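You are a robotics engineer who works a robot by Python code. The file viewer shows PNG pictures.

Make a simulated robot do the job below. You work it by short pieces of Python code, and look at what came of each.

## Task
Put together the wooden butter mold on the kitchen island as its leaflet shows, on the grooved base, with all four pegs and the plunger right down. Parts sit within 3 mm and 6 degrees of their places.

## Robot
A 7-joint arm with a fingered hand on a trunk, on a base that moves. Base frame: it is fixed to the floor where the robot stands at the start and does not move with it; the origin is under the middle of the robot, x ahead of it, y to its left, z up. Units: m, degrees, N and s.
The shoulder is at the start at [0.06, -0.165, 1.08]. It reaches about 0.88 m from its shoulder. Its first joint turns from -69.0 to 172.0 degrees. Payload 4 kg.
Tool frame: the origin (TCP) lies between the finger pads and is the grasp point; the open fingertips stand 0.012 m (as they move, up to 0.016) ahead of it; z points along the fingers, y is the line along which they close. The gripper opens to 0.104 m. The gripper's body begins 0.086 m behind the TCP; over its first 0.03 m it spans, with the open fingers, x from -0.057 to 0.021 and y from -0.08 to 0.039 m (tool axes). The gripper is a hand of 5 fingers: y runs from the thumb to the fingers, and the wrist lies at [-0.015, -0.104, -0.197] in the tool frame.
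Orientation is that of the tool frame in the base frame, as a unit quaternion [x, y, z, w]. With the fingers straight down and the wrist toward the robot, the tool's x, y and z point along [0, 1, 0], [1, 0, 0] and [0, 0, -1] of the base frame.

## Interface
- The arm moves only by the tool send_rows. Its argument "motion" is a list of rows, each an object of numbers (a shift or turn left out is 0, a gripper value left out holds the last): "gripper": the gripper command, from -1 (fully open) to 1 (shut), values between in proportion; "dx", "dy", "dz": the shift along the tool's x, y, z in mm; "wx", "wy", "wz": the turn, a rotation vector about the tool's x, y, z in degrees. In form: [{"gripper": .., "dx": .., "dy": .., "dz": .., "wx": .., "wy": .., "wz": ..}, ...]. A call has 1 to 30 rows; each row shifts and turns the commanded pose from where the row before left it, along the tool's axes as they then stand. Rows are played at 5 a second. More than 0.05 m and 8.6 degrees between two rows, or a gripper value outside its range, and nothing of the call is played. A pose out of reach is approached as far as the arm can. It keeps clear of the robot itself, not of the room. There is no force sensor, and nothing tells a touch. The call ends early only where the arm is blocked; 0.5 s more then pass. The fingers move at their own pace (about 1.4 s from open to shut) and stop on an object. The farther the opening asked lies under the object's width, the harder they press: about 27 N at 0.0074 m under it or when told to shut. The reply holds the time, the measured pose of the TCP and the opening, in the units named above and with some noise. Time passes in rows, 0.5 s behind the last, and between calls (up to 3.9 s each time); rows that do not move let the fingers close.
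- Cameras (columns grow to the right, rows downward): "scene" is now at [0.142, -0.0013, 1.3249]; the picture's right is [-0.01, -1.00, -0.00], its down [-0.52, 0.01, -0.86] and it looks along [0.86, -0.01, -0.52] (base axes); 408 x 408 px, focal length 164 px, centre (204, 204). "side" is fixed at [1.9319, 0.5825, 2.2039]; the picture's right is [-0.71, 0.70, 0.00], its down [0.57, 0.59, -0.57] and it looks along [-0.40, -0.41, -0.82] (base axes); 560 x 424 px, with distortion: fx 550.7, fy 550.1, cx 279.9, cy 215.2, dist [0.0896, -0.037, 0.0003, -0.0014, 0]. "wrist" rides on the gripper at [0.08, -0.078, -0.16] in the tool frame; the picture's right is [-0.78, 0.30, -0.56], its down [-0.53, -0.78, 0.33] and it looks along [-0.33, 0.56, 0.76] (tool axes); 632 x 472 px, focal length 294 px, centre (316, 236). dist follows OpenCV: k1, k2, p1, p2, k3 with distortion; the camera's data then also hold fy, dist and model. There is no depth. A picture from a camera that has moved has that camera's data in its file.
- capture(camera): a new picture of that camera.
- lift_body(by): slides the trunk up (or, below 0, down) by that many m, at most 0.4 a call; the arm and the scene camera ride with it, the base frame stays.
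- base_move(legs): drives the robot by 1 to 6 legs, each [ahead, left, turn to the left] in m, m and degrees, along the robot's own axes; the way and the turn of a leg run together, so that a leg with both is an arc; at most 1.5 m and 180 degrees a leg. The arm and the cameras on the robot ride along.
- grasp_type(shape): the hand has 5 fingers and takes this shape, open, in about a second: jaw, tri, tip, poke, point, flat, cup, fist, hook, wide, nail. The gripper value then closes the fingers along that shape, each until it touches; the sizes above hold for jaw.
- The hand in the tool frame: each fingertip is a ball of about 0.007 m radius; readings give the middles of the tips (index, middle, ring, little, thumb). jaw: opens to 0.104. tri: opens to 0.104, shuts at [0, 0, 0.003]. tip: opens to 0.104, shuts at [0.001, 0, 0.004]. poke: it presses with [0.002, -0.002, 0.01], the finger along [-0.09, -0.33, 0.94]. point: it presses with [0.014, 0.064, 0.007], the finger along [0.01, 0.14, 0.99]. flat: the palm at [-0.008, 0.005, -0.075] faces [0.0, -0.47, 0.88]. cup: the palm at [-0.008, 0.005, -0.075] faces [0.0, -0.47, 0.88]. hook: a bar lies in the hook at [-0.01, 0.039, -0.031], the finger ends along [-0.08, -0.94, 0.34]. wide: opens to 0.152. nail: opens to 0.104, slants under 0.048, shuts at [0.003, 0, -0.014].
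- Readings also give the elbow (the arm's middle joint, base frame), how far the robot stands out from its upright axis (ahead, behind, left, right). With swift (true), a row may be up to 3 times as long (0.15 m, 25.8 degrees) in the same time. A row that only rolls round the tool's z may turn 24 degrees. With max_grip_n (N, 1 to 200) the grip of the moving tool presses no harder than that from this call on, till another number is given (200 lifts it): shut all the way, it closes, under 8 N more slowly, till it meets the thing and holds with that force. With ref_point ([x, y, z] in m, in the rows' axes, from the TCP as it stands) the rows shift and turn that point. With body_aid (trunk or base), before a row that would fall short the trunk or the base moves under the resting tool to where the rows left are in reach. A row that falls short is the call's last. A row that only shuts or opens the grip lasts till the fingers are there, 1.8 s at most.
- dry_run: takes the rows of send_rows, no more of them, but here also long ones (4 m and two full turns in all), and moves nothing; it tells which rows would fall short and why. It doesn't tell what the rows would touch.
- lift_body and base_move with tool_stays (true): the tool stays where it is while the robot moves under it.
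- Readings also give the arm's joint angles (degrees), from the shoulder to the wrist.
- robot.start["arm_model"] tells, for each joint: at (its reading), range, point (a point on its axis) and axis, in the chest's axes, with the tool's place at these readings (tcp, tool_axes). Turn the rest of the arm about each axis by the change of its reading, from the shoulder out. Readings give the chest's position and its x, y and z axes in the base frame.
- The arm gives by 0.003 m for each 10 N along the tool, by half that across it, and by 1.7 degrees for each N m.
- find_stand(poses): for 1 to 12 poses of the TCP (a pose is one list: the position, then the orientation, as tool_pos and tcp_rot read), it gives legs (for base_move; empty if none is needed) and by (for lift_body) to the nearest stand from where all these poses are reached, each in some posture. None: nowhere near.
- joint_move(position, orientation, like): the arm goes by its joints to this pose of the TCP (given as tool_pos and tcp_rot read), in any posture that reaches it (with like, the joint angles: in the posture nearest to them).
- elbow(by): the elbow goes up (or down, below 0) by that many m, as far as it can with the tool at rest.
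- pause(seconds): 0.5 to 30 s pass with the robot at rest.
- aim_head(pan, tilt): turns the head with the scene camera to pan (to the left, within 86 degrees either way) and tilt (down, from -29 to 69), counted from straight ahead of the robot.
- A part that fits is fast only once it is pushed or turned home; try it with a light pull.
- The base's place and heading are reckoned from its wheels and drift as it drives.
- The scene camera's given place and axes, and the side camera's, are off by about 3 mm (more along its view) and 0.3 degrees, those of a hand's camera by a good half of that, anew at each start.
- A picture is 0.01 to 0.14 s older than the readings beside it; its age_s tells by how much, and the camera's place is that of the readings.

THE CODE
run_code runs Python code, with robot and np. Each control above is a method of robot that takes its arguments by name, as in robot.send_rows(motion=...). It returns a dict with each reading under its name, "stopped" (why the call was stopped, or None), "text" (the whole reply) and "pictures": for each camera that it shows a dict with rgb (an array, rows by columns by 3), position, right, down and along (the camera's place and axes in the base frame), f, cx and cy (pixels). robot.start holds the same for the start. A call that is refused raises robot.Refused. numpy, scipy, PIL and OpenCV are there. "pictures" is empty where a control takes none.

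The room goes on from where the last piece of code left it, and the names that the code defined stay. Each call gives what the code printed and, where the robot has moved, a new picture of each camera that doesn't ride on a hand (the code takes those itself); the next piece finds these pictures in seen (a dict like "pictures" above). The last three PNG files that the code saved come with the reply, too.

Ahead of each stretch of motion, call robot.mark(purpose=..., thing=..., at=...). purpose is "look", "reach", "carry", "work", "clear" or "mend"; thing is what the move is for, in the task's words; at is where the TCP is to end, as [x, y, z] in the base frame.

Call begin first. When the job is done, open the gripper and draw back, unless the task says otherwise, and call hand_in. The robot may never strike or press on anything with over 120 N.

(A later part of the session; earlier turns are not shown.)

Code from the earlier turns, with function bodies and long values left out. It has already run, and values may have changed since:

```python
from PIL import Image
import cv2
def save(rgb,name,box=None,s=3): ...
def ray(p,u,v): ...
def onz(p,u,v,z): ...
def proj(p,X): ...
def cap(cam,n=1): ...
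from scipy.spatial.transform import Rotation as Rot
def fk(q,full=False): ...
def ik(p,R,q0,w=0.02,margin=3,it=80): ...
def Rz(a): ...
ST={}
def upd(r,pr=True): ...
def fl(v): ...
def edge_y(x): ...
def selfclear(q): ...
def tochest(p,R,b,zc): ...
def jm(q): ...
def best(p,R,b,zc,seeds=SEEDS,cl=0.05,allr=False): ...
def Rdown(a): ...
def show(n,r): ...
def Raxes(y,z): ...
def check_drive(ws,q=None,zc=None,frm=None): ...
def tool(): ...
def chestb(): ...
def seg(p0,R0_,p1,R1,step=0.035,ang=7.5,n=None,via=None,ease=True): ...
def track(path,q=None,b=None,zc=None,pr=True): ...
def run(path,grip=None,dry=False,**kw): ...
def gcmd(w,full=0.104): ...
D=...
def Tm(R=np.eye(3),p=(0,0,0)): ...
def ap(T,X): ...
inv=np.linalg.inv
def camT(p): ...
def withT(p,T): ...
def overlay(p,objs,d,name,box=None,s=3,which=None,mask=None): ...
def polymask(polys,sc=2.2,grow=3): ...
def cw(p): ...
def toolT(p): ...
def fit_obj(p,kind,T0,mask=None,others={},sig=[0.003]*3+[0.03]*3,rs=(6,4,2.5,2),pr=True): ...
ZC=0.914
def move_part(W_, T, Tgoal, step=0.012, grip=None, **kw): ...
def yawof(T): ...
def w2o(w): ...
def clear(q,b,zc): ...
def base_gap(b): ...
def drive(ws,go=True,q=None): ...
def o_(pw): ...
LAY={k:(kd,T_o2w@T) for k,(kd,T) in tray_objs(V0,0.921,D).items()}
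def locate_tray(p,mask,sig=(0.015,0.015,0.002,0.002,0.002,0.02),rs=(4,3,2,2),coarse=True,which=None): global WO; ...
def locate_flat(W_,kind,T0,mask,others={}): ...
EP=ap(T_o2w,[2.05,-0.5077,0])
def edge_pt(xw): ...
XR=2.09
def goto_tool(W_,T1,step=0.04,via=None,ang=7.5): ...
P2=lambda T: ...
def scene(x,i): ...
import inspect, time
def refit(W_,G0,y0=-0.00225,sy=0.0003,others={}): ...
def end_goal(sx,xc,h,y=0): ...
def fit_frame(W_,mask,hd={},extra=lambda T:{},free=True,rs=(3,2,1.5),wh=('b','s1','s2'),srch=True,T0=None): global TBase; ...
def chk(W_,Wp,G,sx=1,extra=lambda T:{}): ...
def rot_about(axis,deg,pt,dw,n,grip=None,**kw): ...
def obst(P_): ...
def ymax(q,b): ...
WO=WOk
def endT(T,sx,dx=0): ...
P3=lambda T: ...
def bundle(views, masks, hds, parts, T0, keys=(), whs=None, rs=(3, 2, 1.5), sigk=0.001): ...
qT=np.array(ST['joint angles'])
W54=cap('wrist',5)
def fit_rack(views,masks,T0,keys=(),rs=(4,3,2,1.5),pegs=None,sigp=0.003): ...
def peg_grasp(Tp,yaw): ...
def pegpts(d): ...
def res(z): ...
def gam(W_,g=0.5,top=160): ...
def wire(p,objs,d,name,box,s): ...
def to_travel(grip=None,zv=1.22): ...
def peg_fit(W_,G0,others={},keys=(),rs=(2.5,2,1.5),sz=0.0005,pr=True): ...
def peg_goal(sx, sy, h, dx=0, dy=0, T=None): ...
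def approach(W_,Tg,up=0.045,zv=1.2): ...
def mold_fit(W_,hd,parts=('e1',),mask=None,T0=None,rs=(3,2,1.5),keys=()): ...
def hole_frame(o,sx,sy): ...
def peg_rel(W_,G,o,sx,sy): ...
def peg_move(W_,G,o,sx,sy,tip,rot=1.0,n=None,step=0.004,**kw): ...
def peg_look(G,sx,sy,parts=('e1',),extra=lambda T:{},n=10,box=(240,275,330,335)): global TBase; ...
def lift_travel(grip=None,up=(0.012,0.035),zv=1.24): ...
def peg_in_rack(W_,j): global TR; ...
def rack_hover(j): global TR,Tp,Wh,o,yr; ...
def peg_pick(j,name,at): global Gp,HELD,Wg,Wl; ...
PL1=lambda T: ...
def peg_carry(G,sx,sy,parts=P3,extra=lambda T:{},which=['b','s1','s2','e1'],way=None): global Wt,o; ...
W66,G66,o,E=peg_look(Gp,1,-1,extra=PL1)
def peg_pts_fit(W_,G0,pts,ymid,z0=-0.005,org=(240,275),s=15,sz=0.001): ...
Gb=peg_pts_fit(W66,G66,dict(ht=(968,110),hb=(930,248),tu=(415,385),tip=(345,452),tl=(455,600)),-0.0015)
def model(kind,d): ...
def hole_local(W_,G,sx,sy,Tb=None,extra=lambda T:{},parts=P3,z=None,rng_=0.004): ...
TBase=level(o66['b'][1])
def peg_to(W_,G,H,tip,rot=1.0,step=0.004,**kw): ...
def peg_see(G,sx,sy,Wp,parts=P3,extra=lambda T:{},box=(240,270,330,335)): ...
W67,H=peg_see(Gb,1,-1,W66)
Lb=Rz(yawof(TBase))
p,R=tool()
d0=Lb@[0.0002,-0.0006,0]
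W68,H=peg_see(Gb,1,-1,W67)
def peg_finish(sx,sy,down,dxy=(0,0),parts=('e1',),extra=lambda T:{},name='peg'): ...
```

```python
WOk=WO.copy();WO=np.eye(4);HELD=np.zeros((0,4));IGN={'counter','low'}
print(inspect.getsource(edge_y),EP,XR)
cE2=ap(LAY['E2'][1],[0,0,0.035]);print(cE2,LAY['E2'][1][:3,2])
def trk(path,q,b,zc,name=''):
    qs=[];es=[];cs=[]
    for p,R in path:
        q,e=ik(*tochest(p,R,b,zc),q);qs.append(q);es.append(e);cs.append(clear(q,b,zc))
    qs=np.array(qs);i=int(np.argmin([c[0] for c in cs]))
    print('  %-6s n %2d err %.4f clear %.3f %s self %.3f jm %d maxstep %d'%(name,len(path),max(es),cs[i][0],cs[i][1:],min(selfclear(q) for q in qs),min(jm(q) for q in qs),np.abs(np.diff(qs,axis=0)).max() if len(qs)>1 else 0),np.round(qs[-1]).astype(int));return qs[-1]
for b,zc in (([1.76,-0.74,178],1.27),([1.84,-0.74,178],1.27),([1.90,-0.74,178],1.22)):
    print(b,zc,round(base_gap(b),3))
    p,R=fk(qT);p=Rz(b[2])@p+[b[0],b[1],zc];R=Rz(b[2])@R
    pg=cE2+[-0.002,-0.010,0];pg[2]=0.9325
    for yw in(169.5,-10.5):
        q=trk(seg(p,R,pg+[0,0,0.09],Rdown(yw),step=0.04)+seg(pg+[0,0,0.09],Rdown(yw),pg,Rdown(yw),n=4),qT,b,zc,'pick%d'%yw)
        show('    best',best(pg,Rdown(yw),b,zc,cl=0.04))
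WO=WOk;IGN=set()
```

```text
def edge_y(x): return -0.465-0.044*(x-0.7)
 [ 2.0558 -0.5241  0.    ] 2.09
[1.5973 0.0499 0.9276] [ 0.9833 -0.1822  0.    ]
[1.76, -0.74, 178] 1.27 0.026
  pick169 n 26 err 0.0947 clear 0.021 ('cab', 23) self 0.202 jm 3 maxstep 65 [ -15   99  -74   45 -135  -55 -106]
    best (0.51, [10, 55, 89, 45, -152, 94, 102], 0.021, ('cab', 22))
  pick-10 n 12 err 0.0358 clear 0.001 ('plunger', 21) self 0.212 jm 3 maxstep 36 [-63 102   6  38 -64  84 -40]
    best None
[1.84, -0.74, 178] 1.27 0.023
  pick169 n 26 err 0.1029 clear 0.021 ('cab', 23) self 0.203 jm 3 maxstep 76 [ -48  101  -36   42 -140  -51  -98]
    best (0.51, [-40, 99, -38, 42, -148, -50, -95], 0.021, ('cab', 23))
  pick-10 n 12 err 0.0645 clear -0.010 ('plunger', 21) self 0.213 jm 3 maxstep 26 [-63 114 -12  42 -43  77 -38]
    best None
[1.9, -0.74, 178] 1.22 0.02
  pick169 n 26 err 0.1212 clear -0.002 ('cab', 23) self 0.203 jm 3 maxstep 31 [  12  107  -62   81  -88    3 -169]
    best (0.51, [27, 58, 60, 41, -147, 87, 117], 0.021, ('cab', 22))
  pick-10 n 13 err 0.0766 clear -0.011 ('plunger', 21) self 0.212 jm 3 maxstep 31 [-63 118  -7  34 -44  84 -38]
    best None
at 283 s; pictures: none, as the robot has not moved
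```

```python
WO=np.eye(4);IGN={'counter','low','cab'}
def flipq(q):
    qq=q.copy();qq[4]=(qq[4]+360)%360-180;qq[5]*=-1;qq[6]=(qq[6]+360)%360-180;return qq
def allq(p,R,b,zc,mj=10,mc=0.035):
    res=best(p,R,b,zc,allr=True) or [];out=[]
    for sc,q,c in res:
        for qq in (q,flipq(q)):
            if c[0]>mc and jm(qq)>mj and selfclear(qq)>0.03 and qq[3]>28 and not any(np.abs(qq-o_q).max()<14 for o_q in out): out.append(qq)
    return out
def sim(path,q,b,zc):
    qs=[q];worst=[0,9,9,999]
    for p,R in path:
        q,e=ik(*tochest(p,R,b,zc),q,it=25);qs.append(q);worst=[max(worst[0],e),min(worst[1],clear(q,b,zc)[0]),min(worst[2],selfclear(q)),min(worst[3],jm(q))]
    qs=np.array(qs);return qs,worst,np.abs(np.diff(qs,axis=0)).max()
def regrip_path(xw,layyaw=267.5):
    e0=np.array([xw,edge_y(xw),ZC]);n=np.array([np.sin(np.radians(2.5)),np.cos(np.radians(2.5)),0]);c=e0+n*0.0105
    p=c+[0,0,0.0115];R=Rdown(layyaw);up=-n;top=c+up*0.035+[0,0,0.007];Rg=Raxes([0,0,-1],-up);p1=p+[0,0,0.026]+up*0.003;pre=top+up*0.028
    path=seg(p,R,p1,R,n=2,ease=False)+seg(p1,R,pre,Rg,via=top+up*0.02+[0,0,0.045],ang=8);g=top+Rg[:,2]*0.01
    return p,R,path+seg(pre,Rg,g,Rg,n=2)+seg(g,Rg,g+[0,-0.025,0.095],Rg,n=3)
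pg=cE2+[-0.002,-0.010,0];pg[2]=0.9325
for b,zc in (([1.74,-0.74,178],1.27),([1.82,-0.74,178],1.24)):
    print('pick',b,zc)
    for q in allq(pg,Rdown(169.5),b,zc): print('   ',np.round(q).astype(int),round(clear(q,b,zc)[0],3))
qe_=np.array([4,134,-59,84,-62,82,-50.])
for b,zc,xw in (([1.58,-0.80,100],1.405,2.09),([2.12,-0.80,178],1.405,1.62),([2.12,-0.80,178],1.27,1.62),([2.05,-0.90,150],1.405,1.64),([2.05,-0.90,150],1.27,1.64),([1.80,-0.95,120],1.3,1.95)):
    p,R,path=regrip_path(xw);print('lay',b,zc,xw)
    for q in allq(p,R,b,zc):
        qs,w,ms=sim(path,q,b,zc)
        if w[0]<0.002 and w[3]>6 and w[2]>0.02 and ms<25: print('   ',np.round(q).astype(int),'->',np.round(qs[-1]).astype(int),np.round(w[1:],3),round(ms))
WO=WOk;IGN=set()
```

```text
pick [1.74, -0.74, 178] 1.27
pick [1.82, -0.74, 178] 1.24
lay [1.58, -0.8, 100] 1.405 2.09
    [ -1  82 -42  77 -88  83   2] -> [-22  96 -88 103 -77 -75  -3] [ 0.423  0.269 32.253] 17
    [-12  79 -27  77 -92  87   2] -> [  -8   96 -101  103  -78  -73   -3] [ 0.423  0.267 29.492] 20
    [ -22   62    6   77 -114  105   -2] -> [-57   8  58 103 -79  43 -70] [0.423 0.046 6.699] 16
lay [2.12, -0.8, 178] 1.405 1.62
    [ 57  52 -86  61 -55  61  79] -> [  78   16 -124   71 -114   99  156] [ 0.135  0.153 15.633] 11
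    [  57   52  -86   61  125  -61 -101] -> [  78   16 -124   71   66  -99  -24] [ 0.135  0.153 16.475] 11
    [ 49  51 -71  61 -65  65  82] -> [  70   20 -109   71 -128  106  152] [0.135 0.146 8.6  ] 10
    [ 49  51 -71  61 115 -65 -98] -> [  70   20 -109   71   52 -106  -28] [0.135 0.146 8.595] 10
lay [2.12, -0.8, 178] 1.27 1.62
    [ 76  63 -95  78 -53  65  92] -> [  96   21 -125   87 -104  106  156] [0.135 0.182 9.109] 9
    [ 76  63 -95  78 127 -65 -88] -> [  96   21 -125   87   76 -106  -24] [0.135 0.182 9.109] 9
lay [2.05, -0.9, 150] 1.405 1.64
    [ 62  26 -85  42 -64  77  67] -> [  77    2 -126   76 -125   97  150] [ 0.154  0.138 16.839] 10
    [  62   26  -85   42  116  -77 -113] -> [  77    2 -126   76   55  -97  -30] [ 0.154  0.138 16.825] 10
    [ 57  25 -71  42 -76  81  69] -> [  68    7 -111   76 -140  105  143] [0.154 0.127 9.73 ] 9
    [  57   25  -71   42  104  -81 -111] -> [  68    7 -111   76   40 -105  -37] [0.154 0.127 9.725] 9
lay [2.05, -0.9, 150] 1.27 1.64
    [ 76  37 -92  63 -57  79  81] -> [  98    4 -127   91 -110  100  151] [ 0.154  0.147 14.452] 8
    [ 76  37 -92  63 123 -79 -99] -> [  98    4 -127   91   70 -100  -29] [ 0.154  0.147 14.444] 8
lay [1.8, -0.95, 120] 1.3 1.95
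at 283 s; pictures: none, as the robot has not moved
```

```python
WO=np.eye(4);IGN={'counter','low','cab'}
def regrip_path2(xw):
    e0=np.array([xw,edge_y(xw),ZC]);n=np.array([np.sin(np.radians(2.5)),np.cos(np.radians(2.5)),0]);c=e0+n*0.0105
    p=c+[0,0,0.002];R=Rdown(-2.5);up=-n;top=c+up*0.035+[0,0,0.007];Rg=Raxes([0,0,-1],-up);p1=p+[0,0,0.045];pre=top+up*0.028
    path=seg(p,R,p1,R,n=2,ease=False)+seg(p1,R,pre,Rg,via=top+up*0.035+[0,0,0.06],ang=8);g=top+Rg[:,2]*0.01
    return p,R,path+seg(pre,Rg,g,Rg,n=2)+seg(g,Rg,g+[0,-0.025,0.095],Rg,n=3)
pg=cE2+[0.005,0,0];pg[2]=0.922
for b in ([1.72,-0.75,178],[1.80,-0.75,178],[1.72,-0.77,165]):
  for zc in (1.405,1.33):
    p,R=fk(qT);p=Rz(b[2])@p+[b[0],b[1],zc];R=Rz(b[2])@R
    print('pick',b,zc,'gap',round(base_gap(b),3),'travel clear',np.round(clear(qT,b,zc)[0],3))
    q=trk(seg(p,R,pg+[0.01,0,0.09],Rdown(79.5),step=0.04,via=pg+[0.06,-0.03,0.22])+seg(pg+[0.01,0,0.09],Rdown(79.5),pg,Rdown(79.5),n=4),qT,b,zc)
for b,zc,xw in (([1.58,-0.80,100],1.405,2.09),([1.58,-0.80,100],1.405,2.2),([1.66,-0.82,105],1.405,2.25),([1.66,-0.82,90],1.405,2.25)):
    p,R,path=regrip_path2(xw);print('lay',b,zc,xw)
    for q in allq(p,R,b,zc):
        qs,w,ms=sim(path,q,b,zc)
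        if w[0]<0.002 and w[3]>6 and w[2]>0.02: print('   ',np.round(q).astype(int),'->',np.round(qs[-1]).astype(int),np.round(w[1:],3),round(ms),'min|J6|',round(np.abs(qs[:,5]).min()))
WO=WOk;IGN=set()
```

```text
pick [1.72, -0.75, 178] 1.405 gap 0.038 travel clear 0.118
         n 15 err 0.0000 clear 0.028 ('plunger', 18) self 0.208 jm 9 maxstep 6 [  19   87  -92   55 -110   20  -73]
pick [1.72, -0.75, 178] 1.33 gap 0.038 travel clear 0.088
         n 14 err 0.0000 clear 0.028 ('plunger', 18) self 0.206 jm 9 maxstep 6 [  25   99  -92   67 -109   25  -77]
pick [1.8, -0.75, 178] 1.405 gap 0.035 travel clear 0.187
         n 15 err 0.0000 clear 0.028 ('plunger', 18) self 0.210 jm 10 maxstep 5 [  13   80  -66   48 -113   33  -85]
pick [1.8, -0.75, 178] 1.33 gap 0.035 travel clear 0.168
         n 14 err 0.0000 clear 0.028 ('plunger', 18) self 0.209 jm 10 maxstep 5 [  14   93  -68   62 -110   36  -84]
pick [1.72, -0.77, 165] 1.405 gap 0.023 travel clear 0.247
         n 16 err 0.0000 clear 0.028 ('plunger', 18) self 0.211 jm 10 maxstep 6 [  10   71  -39   47 -130   41 -100]
pick [1.72, -0.77, 165] 1.33 gap 0.023 travel clear 0.216
         n 15 err 0.0000 clear 0.028 ('plunger', 18) self 0.210 jm 10 maxstep 5 [   5   84  -39   61 -122   44  -96]
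lay [1.58, -0.8, 100] 1.405 2.09
lay [1.58, -0.8, 100] 1.405 2.2
    [  40   94 -106   89 -141   43  -36] -> [  17   94 -128   81  -85  -73   17] [ 0.48   0.263 16.328] 12 min|J6| 6
    [-44  46  32  89  19 -68  93] -> [-36  16  79  81  89 -70 105] [ 0.48   0.089 15.633] 6 min|J6| 65
lay [1.66, -0.82, 105] 1.405 2.25
    [-49  44  34  92  19 -70  98] -> [-40  10  79  86  91 -65 107] [ 0.518  0.063 10.784] 6 min|J6| 61
lay [1.66, -0.82, 90] 1.405 2.25
    [  37   85  -89   91 -142   57  -46] -> [  10   99 -100   91  -95  -53    9] [ 0.518  0.273 22.771] 17 min|J6| 5
    [  23   85  -74   91 -143   58  -48] -> [  17   99 -106   91  -96  -52   10] [ 0.518  0.273 22.539] 8 min|J6| 4
    [  10   84  -59   91 -144   59  -49] -> [  37  100 -121   91 -100  -48   10] [ 0.518  0.272 19.939] 11 min|J6| 3
    [-28  62   4  91  23 -72 107] -> [-39  21  59  91  91 -57 113] [ 0.518  0.101 18.285] 7 min|J6| 53
at 283 s; pictures: none, as the robot has not moved
```

```python
WO=np.eye(4);IGN={'counter','low','cab'}
def swing2(p1,R,top,up,n=17,y1=0.62,t0=0.25):
    # from fingers down with the closing line along the edge, to level with the thumb on top
    Rg=Raxes([0,0,-1],-up);Ry_=Rdown(np.degrees(np.arctan2(up[1],up[0])));pre=top+up*0.028+Rg[:,0]*0.002;via=top+up*0.02+[0,0,0.075]
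    w1=Rot.from_matrix(Ry_@R.T).as_rotvec();w2=Rot.from_matrix(Rg@Ry_.T).as_rotvec();out=[]
    sm=lambda t:(lambda s:0.55*s+0.45*s*s*(3-2*s))(np.clip(t,0,1))
    for t in np.arange(1,n+1)/n:
        a=sm(t/y1);c=sm((t-t0)/(1-t0));s=sm((t-0.1)/0.9)
        out.append(((1-s)**2*p1+2*s*(1-s)*via+s*s*pre,Rot.from_rotvec(w2*c).as_matrix()@Rot.from_rotvec(w1*a).as_matrix()@R))
    return out,Rg
def maxang(path,R0_):
    Rs=[R0_]+[a[1] for a in path];return max(np.degrees(np.linalg.norm(Rot.from_matrix(a.T@b_).as_rotvec())) for a,b_ in zip(Rs,Rs[1:]))
for b,zc,xw in (([1.58,-0.82,100],1.405,2.12),([1.60,-0.83,90],1.405,2.15),([1.55,-0.83,90],1.405,2.15),([1.60,-0.83,80],1.405,2.15)):
    e0=np.array([xw,edge_y(xw),ZC]);n=np.array([np.sin(np.radians(2.5)),np.cos(np.radians(2.5)),0]);c=e0+n*0.0105;top=c-n*0.035+[0,0,0.007]
    print('lay',b,xw)
    ql,e=ik(*tochest(c+[0,0,0.002],Rdown(-2.5),b,zc),[15,95,-68,80,-115,40,-65]);print('  ',np.round(ql),e)
    p1=c+[0,0,0.04];path,Rg_=swing2(p1,Rdown(-2.5),top,-n,n=21);path=[(p1,Rdown(-2.5))]+path
    qs,w,ms=sim(path,ql,b,zc);print('  ',np.round(w,3),round(ms),round(maxang(path,Rdown(-2.5)),1));print(np.round(qs[1::3]).astype(int))
WO=WOk;IGN=set()
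print(np.round([ap(WO,onz(cw(W54),u/2,v/2,ZC)) for u,v in((462,25),(700,400))],3))
```

```text
lay [1.58, -0.82, 100] 2.12
   [  11.   92.  -73.  100. -144.   56.  -30.] 5.690606499814741e-05
   [0.051 0.434 0.173 3.   ] 25 9.8
[[  12   98  -73  105 -141   57  -31]
 [  14   95  -70  102 -128   64  -28]
 [  16   96  -69   99 -113   69  -17]
 [  16  103  -75  101  -99   50   -1]
 [  18  108  -90  102  -82   18    0]
 [  69  116 -137  101  -63    4  -34]
 [ 108  144 -144   93  -61   20  -67]
 [ 112  144 -144   83  -36   29  -95]]
lay [1.6, -0.83, 90] 2.15
   [  17.   82.  -65.   96. -145.   66.  -46.] 1.0416365454950022e-05
   [ 0.     0.453  0.273 21.905] 15 9.8
[[  18   87  -64  101 -142   67  -47]
 [  21   84  -61   98 -134   77  -40]
 [  22   83  -58   94 -122   84  -26]
 [  17   91  -59   97 -107   67   -5]
 [  13  101  -70  100  -91   33    2]
 [  17  101  -88  100  -97   -3    9]
 [  18   93 -103   93  -88  -34    0]
 [  14   83 -107   82  -86  -56    1]]
lay [1.55, -0.83, 90] 2.15
   [  17.   83.  -65.   88. -142.   59.  -52.] 2.0986169568562675e-06
   [0.    0.453 0.27  3.   ] 64 9.8
[[  18   88  -64   93 -139   60  -53]
 [  21   85  -61   90 -131   71  -47]
 [  22   83  -58   86 -120   80  -34]
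 [  17   91  -59   88 -103   65  -15]
 [  14  100  -70   90  -78   34  -14]
 [  47  101 -112   90  -24   10  -68]
 [  62   93 -144   82   76   33 -163]
 [  41   78 -144   71   97   63 -167]]
lay [1.6, -0.83, 80] 2.15
   [  24.   70.  -60.   93. -150.   74.  -58.] 1.206330821499586e-06
   [ 0.     0.453  0.252 15.688] 40 9.8
[[  25   74  -58   98 -147   77  -59]
 [  27   70  -56   94 -142   88  -50]
 [  27   68  -51   91 -134   97  -35]
 [  18   76  -43   94 -119   85  -11]
 [   3   90  -43   99 -101   50    2]
 [  -5   96  -54  100 -100   10    7]
 [  56   90 -126   94  -94  -20   -3]
 [  47   80 -131   83  -90  -47   -1]]
[[ 2.362  0.507  0.914]
 [ 2.348 -0.097  0.914]]
at 283 s; pictures: none, as the robot has not moved
```

```python
to_travel(grip=-1,zv=1.24)
robot.mark(purpose='reach',thing='second end board',at=fl(o_([cE2[0],cE2[1],0.925])))
upd(robot.grasp_type(shape='wide'));print(ST['fingertips'])
ES=(1.78,-0.765,178)
legs=check_drive([w2o(w) for w in [(1.11,-1.06,177),(1.68,-1.07,177.5),ES]],frm=chestb()[0])
```

```text
track n 9 err 0.0 clear 0.082 ('up', 21) at 1 jm 8 qend [ 15. 139. -57. 103. -75.  79. -50.]
t 285.6 stop None pos [0.9211, -0.0877, 1.2943] rot [0.535, 0.845, 0.0, 0.001] w 0.0951 q [18.3, 138.0, -56.4, 102.4, -77.2, 81.8, -49.6] base [1.0299, -0.7356, 176.8] chest [1.0279, -0.7259, 1.4094]
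  err mm [0.5 1.8 2.3] deg [-0.06 -0.1  -0.01] elbow [1.054, -0.3266, 1.6393]
t 286.5 stop None pos [0.9214, -0.0882, 1.2942] rot [0.535, 0.845, 0.0, 0.001] w 0.1481 q [18.4, 138.0, -56.4, 102.5, -77.2, 81.8, -49.7] base [1.0299, -0.7356, 176.8] chest [1.0279, -0.7261, 1.4094]
[[0.0061, 0.0821, -0.0124], [-0.0107, 0.0782, -0.0092], [-0.0288, 0.0772, -0.0129], [-0.0467, 0.0698, -0.0289], [-0.0002, -0.0837, -0.0138]]
leg [-0.07   0.323  0.25 ] min clear 0.101 ('leaf', 23) at 7 base gap 0.05 ymin -1.053
leg [-0.57  -0.017  0.5  ] min clear 0.082 ('arch', 16) at 14 base gap 0.362 ymin -1.063
leg [-0.088 -0.309  0.5  ] min clear 0.132 ('jar', 16) at 8 base gap 0.051 ymin -1.063
at 287 s; pictures: scene, side
```

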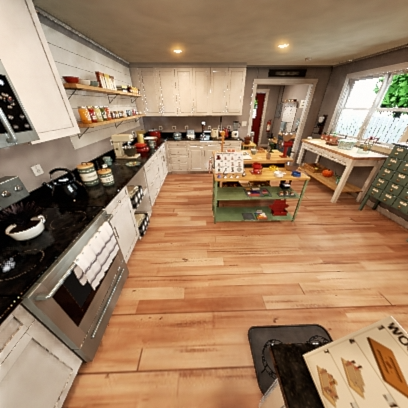

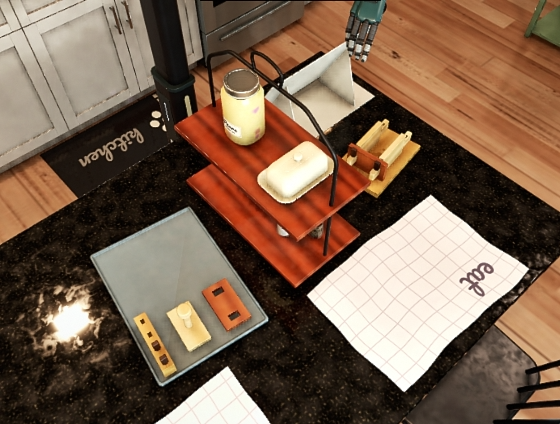

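```python
drive([(1.11,-1.06,177),(1.68,-1.07,177.5),ES])
W70=cap('wrist',6)
MW=polymask([[(630,330),(700,300),(850,330),(960,440),(1180,610),(1264,610),(1264,944),(420,944),(440,820),(640,660),(640,500)]],sc=2.0)
o=locate_tray(cw(W70),MW,sig=(0.015,0.015,0.0003,0.001,0.001,0.02))
overlay(cw(W70),o,D,'a.png',None,2,mask=MW)
```

```text
leg [-0.07   0.323  0.25 ] min clear 0.101 ('leaf', 23) at 7 base gap 0.05 ymin -1.053
leg [-0.57  -0.017  0.5  ] min clear 0.082 ('arch', 16) at 14 base gap 0.362 ymin -1.063
leg [-0.088 -0.309  0.5  ] min clear 0.132 ('jar', 16) at 8 base gap 0.051 ymin -1.063
t 294.9 stop None pos [1.6364, -0.1126, 1.294] rot [0.527, 0.85, -0.001, 0.0] w 0.1518 q [18.3, 138.0, -56.4, 102.4, -77.1, 81.8, -49.6] base [1.7593, -0.7545, 178.0] chest [1.757, -0.7467, 1.4077]
fit [((0, 'E2'), 108, 0.22), ((0, 'PL'), 23, 0.23), ((0, 'RK'), 88, 0.33)]
  drift [12.7 10.5 -0.6] [-0.01 -0.02 -0.38]
  robot in world [ 1.779 -0.764] 178.3
at 295 s; pictures: scene, side, a.png
```

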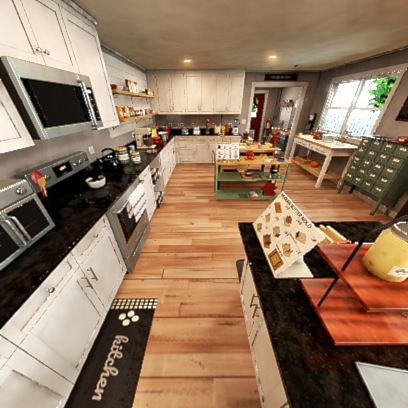

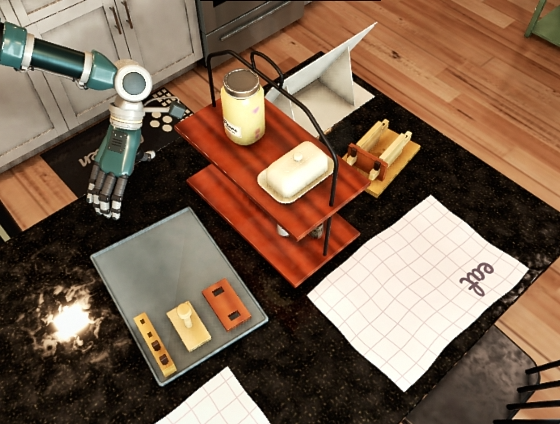

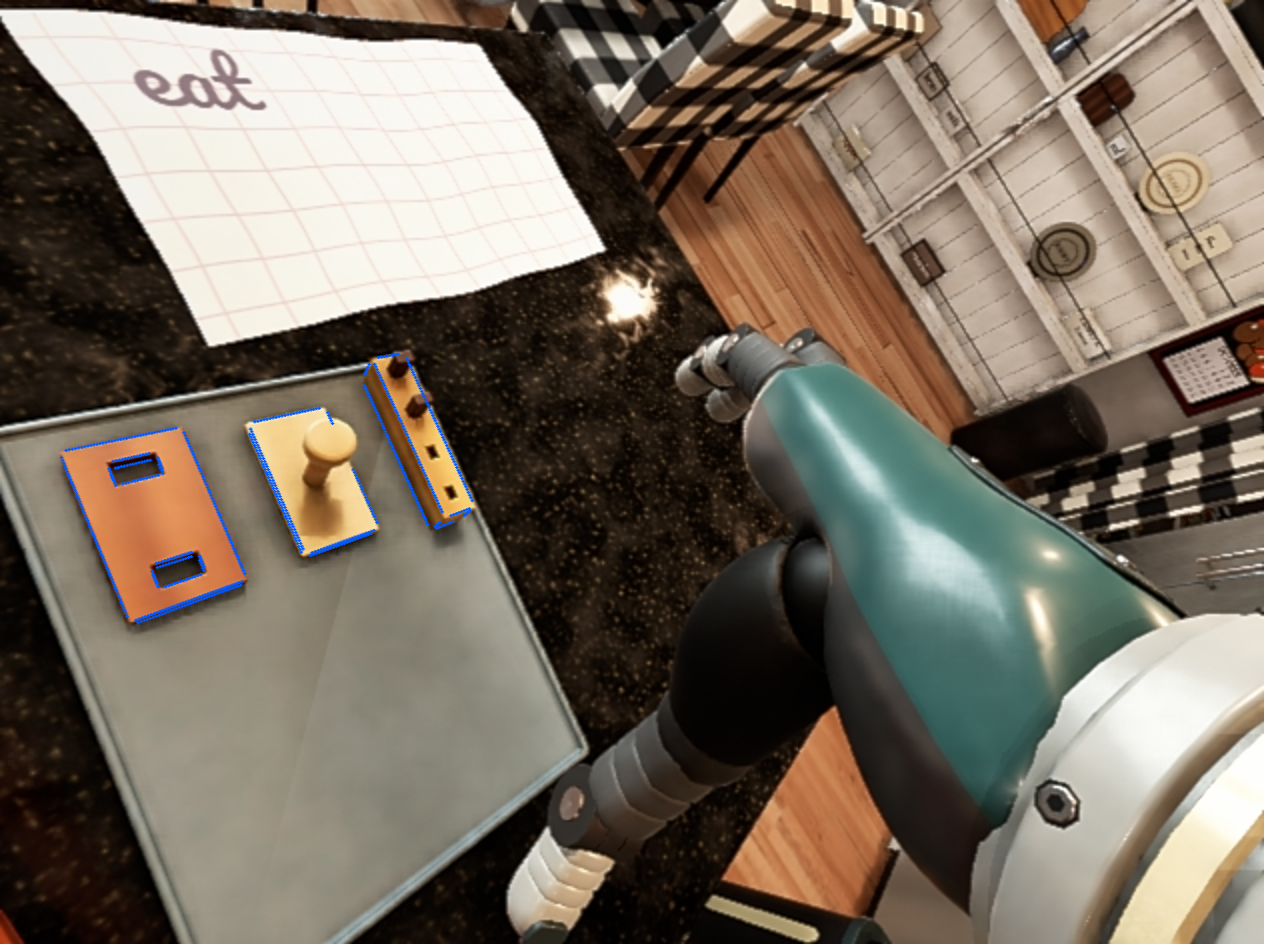

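```python
TE=o['E2'][1];cE=ap(TE,[0,0,0.035]);yE=yawof(TE);R1=Rdown(yE);print(cE,yE)
ph=cE+R1[:,0]*0.004;ph[2]=0.958;p,R=tool()
path=seg(p,R,ph,R1,step=0.04,via=ph+[0.025,-0.02,0.16]);qs=track(path);print(np.round(qs[::3]))
run(path,grip=gcmd(0.141,0.152));print(ST['fingertips'])
W71=cap('wrist',6)
overlay(cw(W71),o,D,'a.png',None,2,mask=MW)
```

```text
[1.5811 0.0681 0.927 ] 79.0956689631455
track n 12 err 0.0001 clear 0.026 ('counter', 23) at 11 jm 12 qend [  11.   86.  -67.   51. -106.   32.  -89.]
[[  18.  135.  -57.  101.  -79.   80.  -51.]
 [  15.  121.  -62.   89.  -91.   66.  -60.]
 [  13.  107.  -65.   75. -100.   53.  -69.]
 [  12.   93.  -67.   60. -106.   39.  -81.]]
t 298.0 stop None pos [1.5758, 0.0701, 0.958] rot [0.094, 0.996, -0.002, 0.0] w 0.1408 q [9.5, 85.6, -65.1, 50.2, -105.9, 31.7, -89.5] base [1.7593, -0.7543, 178.0] chest [1.7572, -0.7471, 1.4086]
  err mm [-1.3  1.3  0. ] deg [-0.23  0.02  0.12] elbow [1.6997, -0.2469, 1.3658]
[[0.006, 0.0778, -0.0098], [-0.011, 0.077, -0.0087], [-0.0277, 0.0791, -0.0133], [-0.0446, 0.0743, -0.0328], [0.0, -0.0794, -0.0091]]
at 298 s; pictures: scene, side, a.png
```

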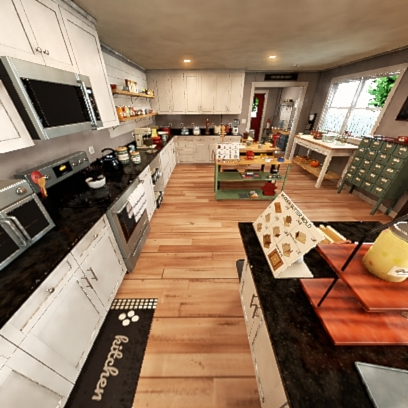

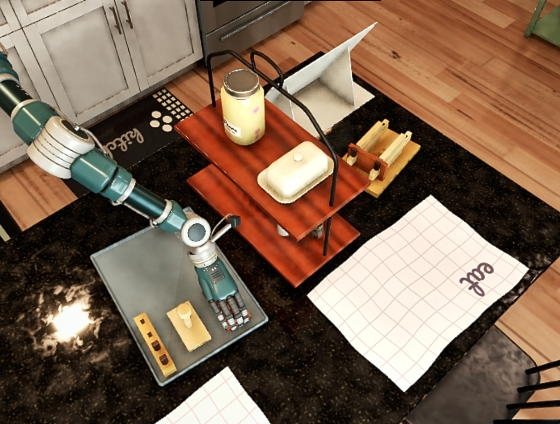

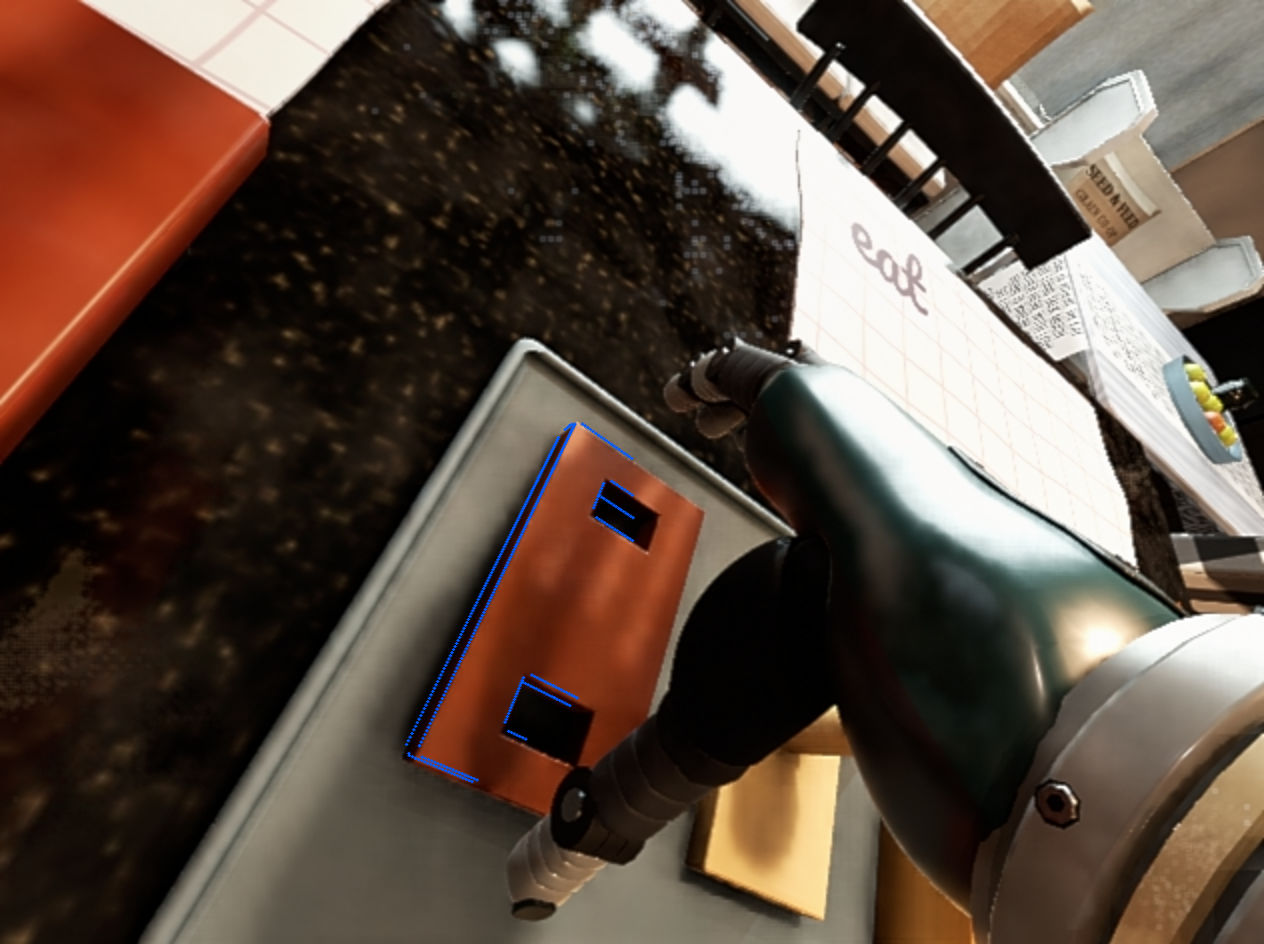

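```python
pc=withT(cw(W71),inv(toolT(W71))@camT(cw(W71)))
def onx(u,v,x):
    o_0,d_=ray(pc,u,v);return o_0+d_*(x-o_0[0])/d_[0]
print('thumb joint',np.round(onx(574/2,800/2,0.009)*1000,1),'tip px',proj(pc,[[0,-0.0794,-0.0091],[0.006,0.0778,-0.0098],[-0.011,0.077,-0.0087]])*2)
g=gam(W71,0.6)['rgb'].clip(0,255)
a=np.array(Image.fromarray(g.astype(np.uint8)).crop((240,350,340,472)).resize((700,854),Image.BICUBIC));b_=np.array(Image.fromarray(g.astype(np.uint8)).crop((320,150,420,272)).resize((700,854),Image.BICUBIC))
for im,org,pts in((a,(240,350),[[0,-0.0794,-0.0091]]),(b_,(320,150),[[0.006,0.0778,-0.0098],[-0.011,0.077,-0.0087]])):
    for P_ in pts:
        for ang,col in((0,(0,255,0)),(20,(255,255,0)),(40,(255,0,0))):
            Q=np.array(P_)+0.025*np.array([0,-np.sign(P_[1])*np.sin(np.radians(ang)),-np.cos(np.radians(ang))]);u=(proj(pc,[P_,Q])-org)*7
            cv2.line(im,tuple(np.int32(u[0])),tuple(np.int32(u[1])),col,1,cv2.LINE_AA)
Image.fromarray(np.hstack([a,b_])).save('a.png')
MW2=polymask([[(660,380),(730,330),(850,350),(960,440),(1180,610),(1264,610),(1264,944),(880,944),(830,710),(750,770),(640,860),(560,925),(500,915),(505,850),(555,780),(660,705),(675,630),(720,565),(790,530),(740,445),(690,440)]],sc=2.0)
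T71,c71,y71=locate_flat(W71,'end',TE,MW2);print(np.round(ap(inv(toolT(W71)),c71)*1000,1))
overlay(cw(W71),{'o':('end',T71)},D,'b.png',(180,170,420,440),4,mask=MW2)
```

```text
thumb joint [  9.  -66.2 -29.1] tip px [[545.1355 865.2505]
 [688.0931 392.0823]
 [717.9302 419.6599]]
search 0.58
fit [((0, 'o'), 208, 0.15)]
  centre [1.5808 0.0666 0.9274] yaw -10.82
[-3.1 -3.8 30.7]
at 298 s; pictures: a.png, b.png
```

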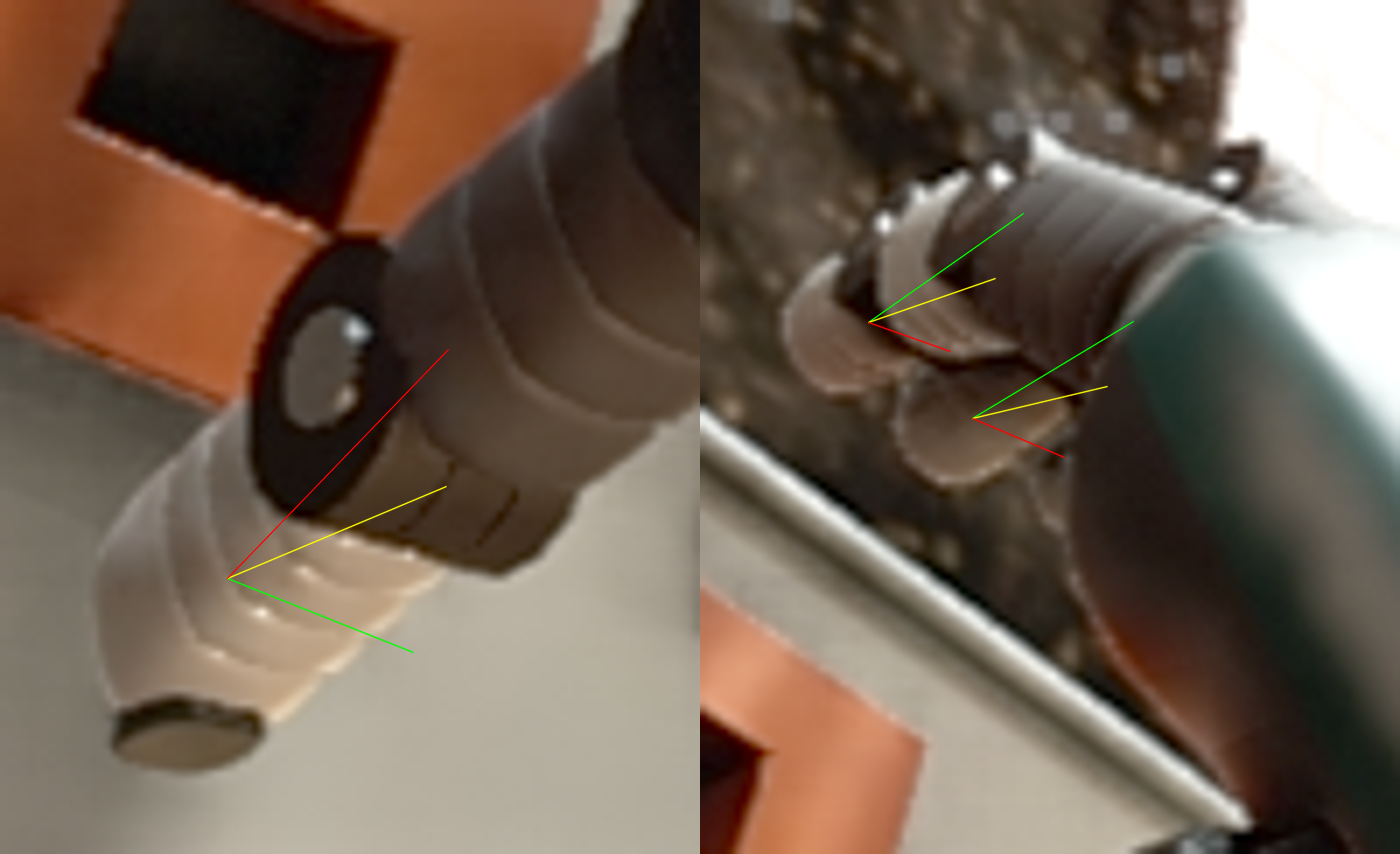

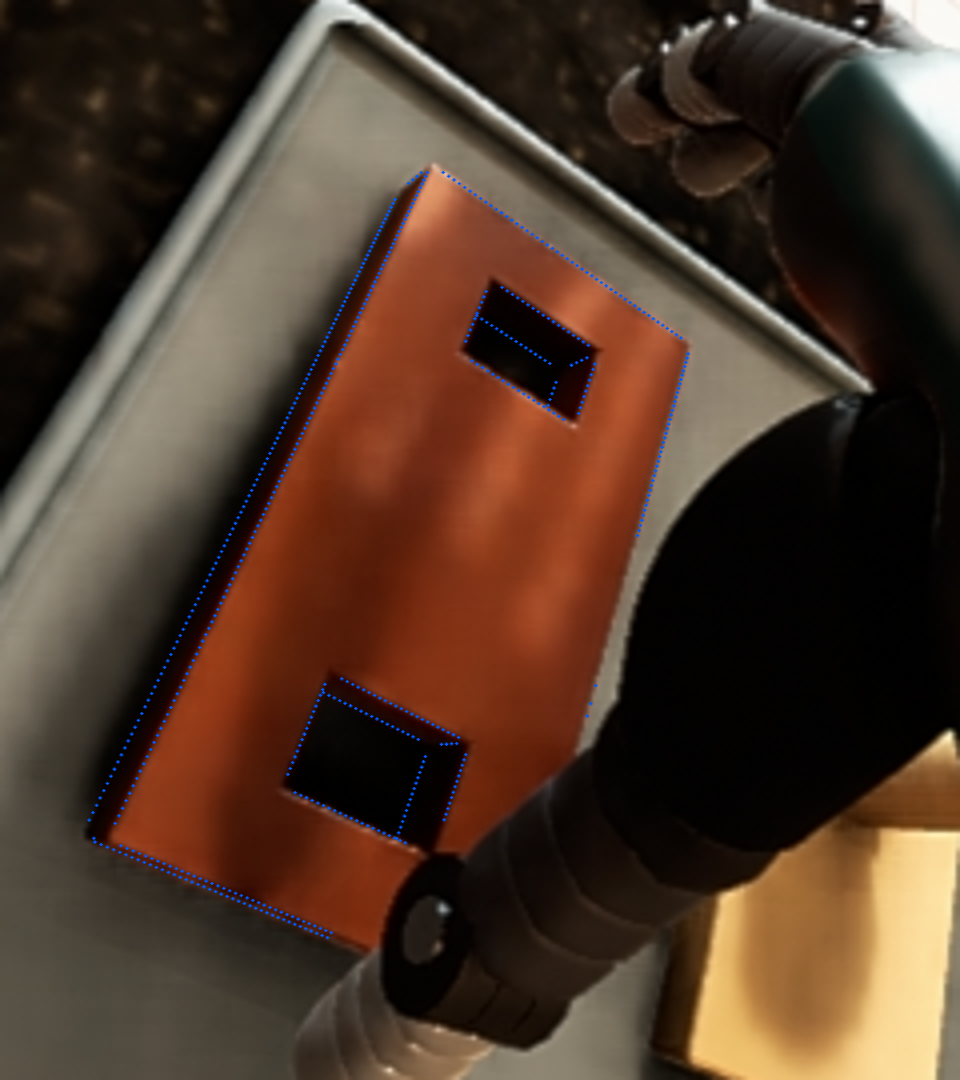

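```python
R1=Rdown(yawof(T71));Tg=Tm(R1,c71-R1@[-0.004,0.0003,0]);Tg[2,3]=c71[2]+0.0013-0.006
run(goto_tool(W71,Tg,step=0.012))
W72=cap('wrist',4);T72,c72,y72=locate_flat(W72,'end',T71,MW2);e=ap(inv(toolT(W72)),c72)*1000;print(np.round(e,1))
upd(robot.send_rows(motion=[{'gripper':gcmd(0.118,0.152)}],max_grip_n=10));print(ST['fingertips'])
W73=cap('wrist',4)
overlay(cw(W72),{'o':('end',T72)},D,'a.png',(180,150,420,472),3,mask=MW2)
save(gam(W73,0.7)['rgb'].clip(0,255),'b.png',(180,150,420,472),3)
```

```text
t 300.0 stop None pos [1.5763, 0.0657, 0.9228] rot [0.094, 0.996, -0.002, 0.0] w 0.1408 q [10.3, 79.8, -64.9, 44.3, -107.8, 30.7, -90.0] base [1.7593, -0.7543, 178.0] chest [1.7571, -0.7471, 1.4086]
  err mm [ 2.1 -0.4  0.1] deg [-0.01 -0.06 -0.06] elbow [1.6915, -0.2555, 1.3338]
search 0.54
fit [((0, 'o'), 210, 0.16)]
  centre [1.5793 0.0663 0.9285] yaw -10.86
[-3.1  0.3 -4.7]
t 300.9 stop None pos [1.5761, 0.0667, 0.9234] rot [0.094, 0.996, -0.001, 0.0] w 0.1318 q [10.3, 80.0, -64.9, 44.6, -108.0, 30.7, -89.7] base [1.7593, -0.7543, 178.0] chest [1.7572, -0.7469, 1.4086]
[[0.0056, 0.0715, -0.0046], [-0.0114, 0.0731, -0.0046], [-0.0281, 0.0714, -0.0075], [-0.0448, 0.0659, -0.0269], [0.0, -0.0725, -0.0058]]
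at 301 s; pictures: scene, side, a.png, b.png
```

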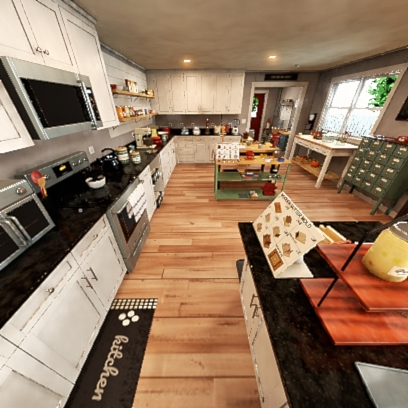

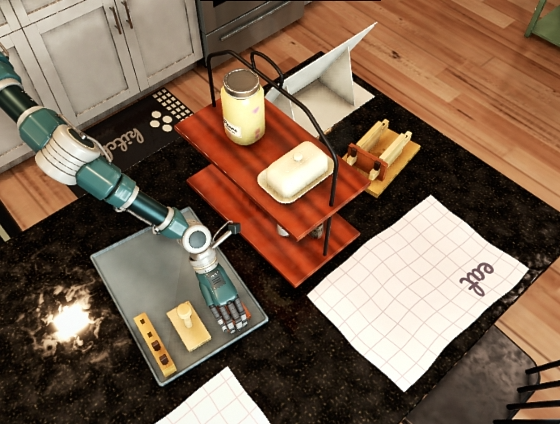

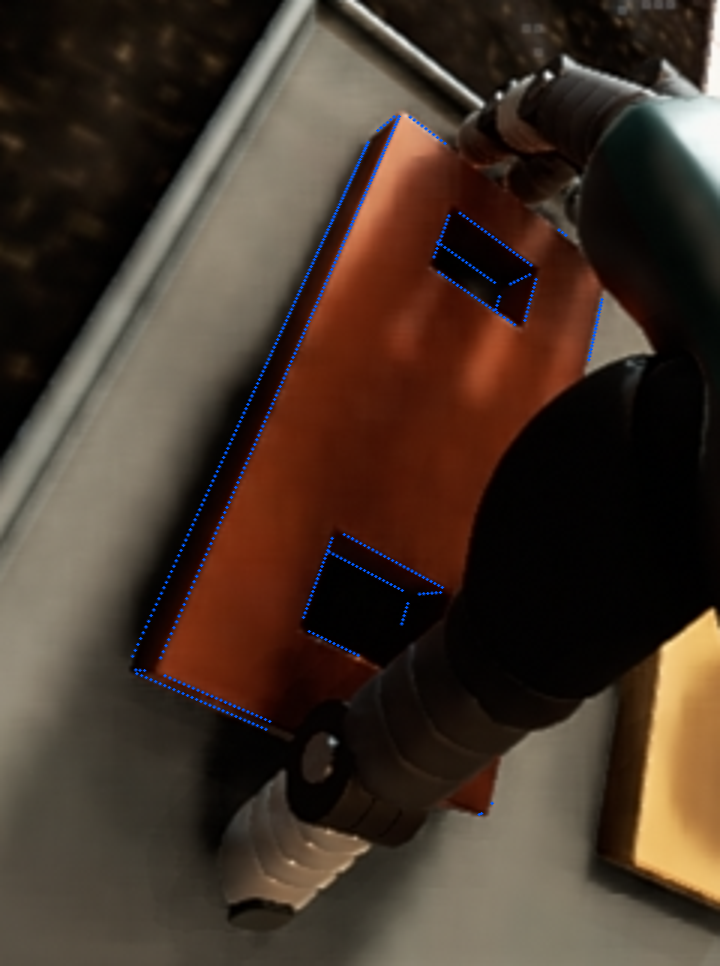

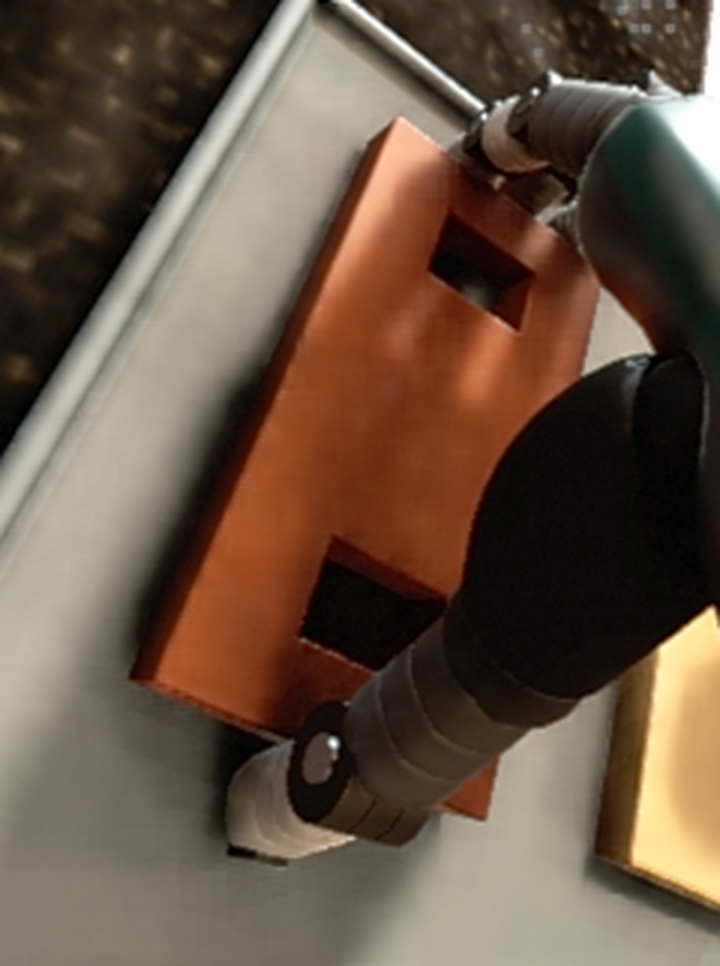

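```python
robot.mark(purpose='carry',thing='second end board, to the counter edge for a regrip',at=fl(edge_pt(XR)+[0,0.0105,0.002]))
G73=inv(toolT(W73))@fit_obj(cw(W73),'end',T72,MW2,sig=[0.002]*3+[0.01]*3,rs=(3,2,1.5))
p,R=tool()
run([(p+[0,0,z],R) for z in(0.004,0.014,0.03)]);print(ST['fingertips'])
W74=cap('wrist',4);T74=fit_obj(cw(W74),'end',toolT(W74)@G73,MW2,sig=[0.002]*3+[0.02]*3,rs=(3,2,1.5));G74=inv(toolT(W74))@T74
for G in(G73,G74): print(np.round(ap(G,[0,0,0.035])*1000,1),np.round(G[:3,0],3),np.round(G[:3,2],3))
overlay(cw(W74),{'o':('end',T74)},D,'a.png',(180,150,420,472),3,mask=MW2)
HELD=np.array([[sx*0.035,sy*0.064,0,0.008] for sx in(1,-1) for sy in(1,-1)])
b,zc=chestb();pcar=ap(Tm(Rz(b[2]),[b[0],b[1],0]),[0.175,-0.555,1.045]);Rcar=Rdown(b[2]-102.5);p,R=tool()
pathc=seg(p,R,pcar,Rcar,step=0.035,via=p+[0.015,-0.02,0.09]);qs=track(pathc);print(np.round(ap(WO,pcar),3))
TS=(1.58,-0.80,100)
legs=check_drive([w2o(w) for w in [(1.765,-0.835,160),TS]],frm=b,q=qs[-1])
```

```text
fit [((0, 'o'), 220, 0.18)]
t 302.0 stop None pos [1.5759, 0.0629, 0.9538] rot [0.094, 0.996, -0.001, 0.0] w 0.1267 q [9.1, 85.7, -65.2, 51.7, -108.0, 31.7, -86.7] base [1.7593, -0.7543, 178.0] chest [1.7572, -0.7472, 1.4086]
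  err mm [-0.2 -3.8  0.4] deg [0. 0. 0.] elbow [1.6987, -0.2504, 1.3689]
[[0.0056, 0.0715, -0.0046], [-0.0106, 0.0707, -0.004], [-0.0286, 0.0695, -0.0062], [-0.0439, 0.0631, -0.0228], [0.0017, -0.0698, -0.0037]]
fit [((0, 'o'), 250, 0.18)]
[-3.2 -0.6 -3.9] [ 0.007  1.    -0.004] [-1.     0.007  0.006]
[-3.3  0.2 -1.6] [ 0.001  1.    -0.015] [-1.     0.    -0.017]
track n 11 err 0.0 clear 0.023 ('plunger', 26) at 5 jm 21 qend [  10.  114.  -72.  123. -139.   56.  -27.]
[ 1.62  -0.204  1.045]
leg [  0.001   0.073 -18.342] min clear 0.052 ('up', 16) at 0 base gap 0.049 ymin -0.818
leg [  0.153   0.125 -60.   ] min clear 0.113 ('counter', 22) at 0 base gap 0.055 ymin -0.828
at 302 s; pictures: scene, side, a.png
```

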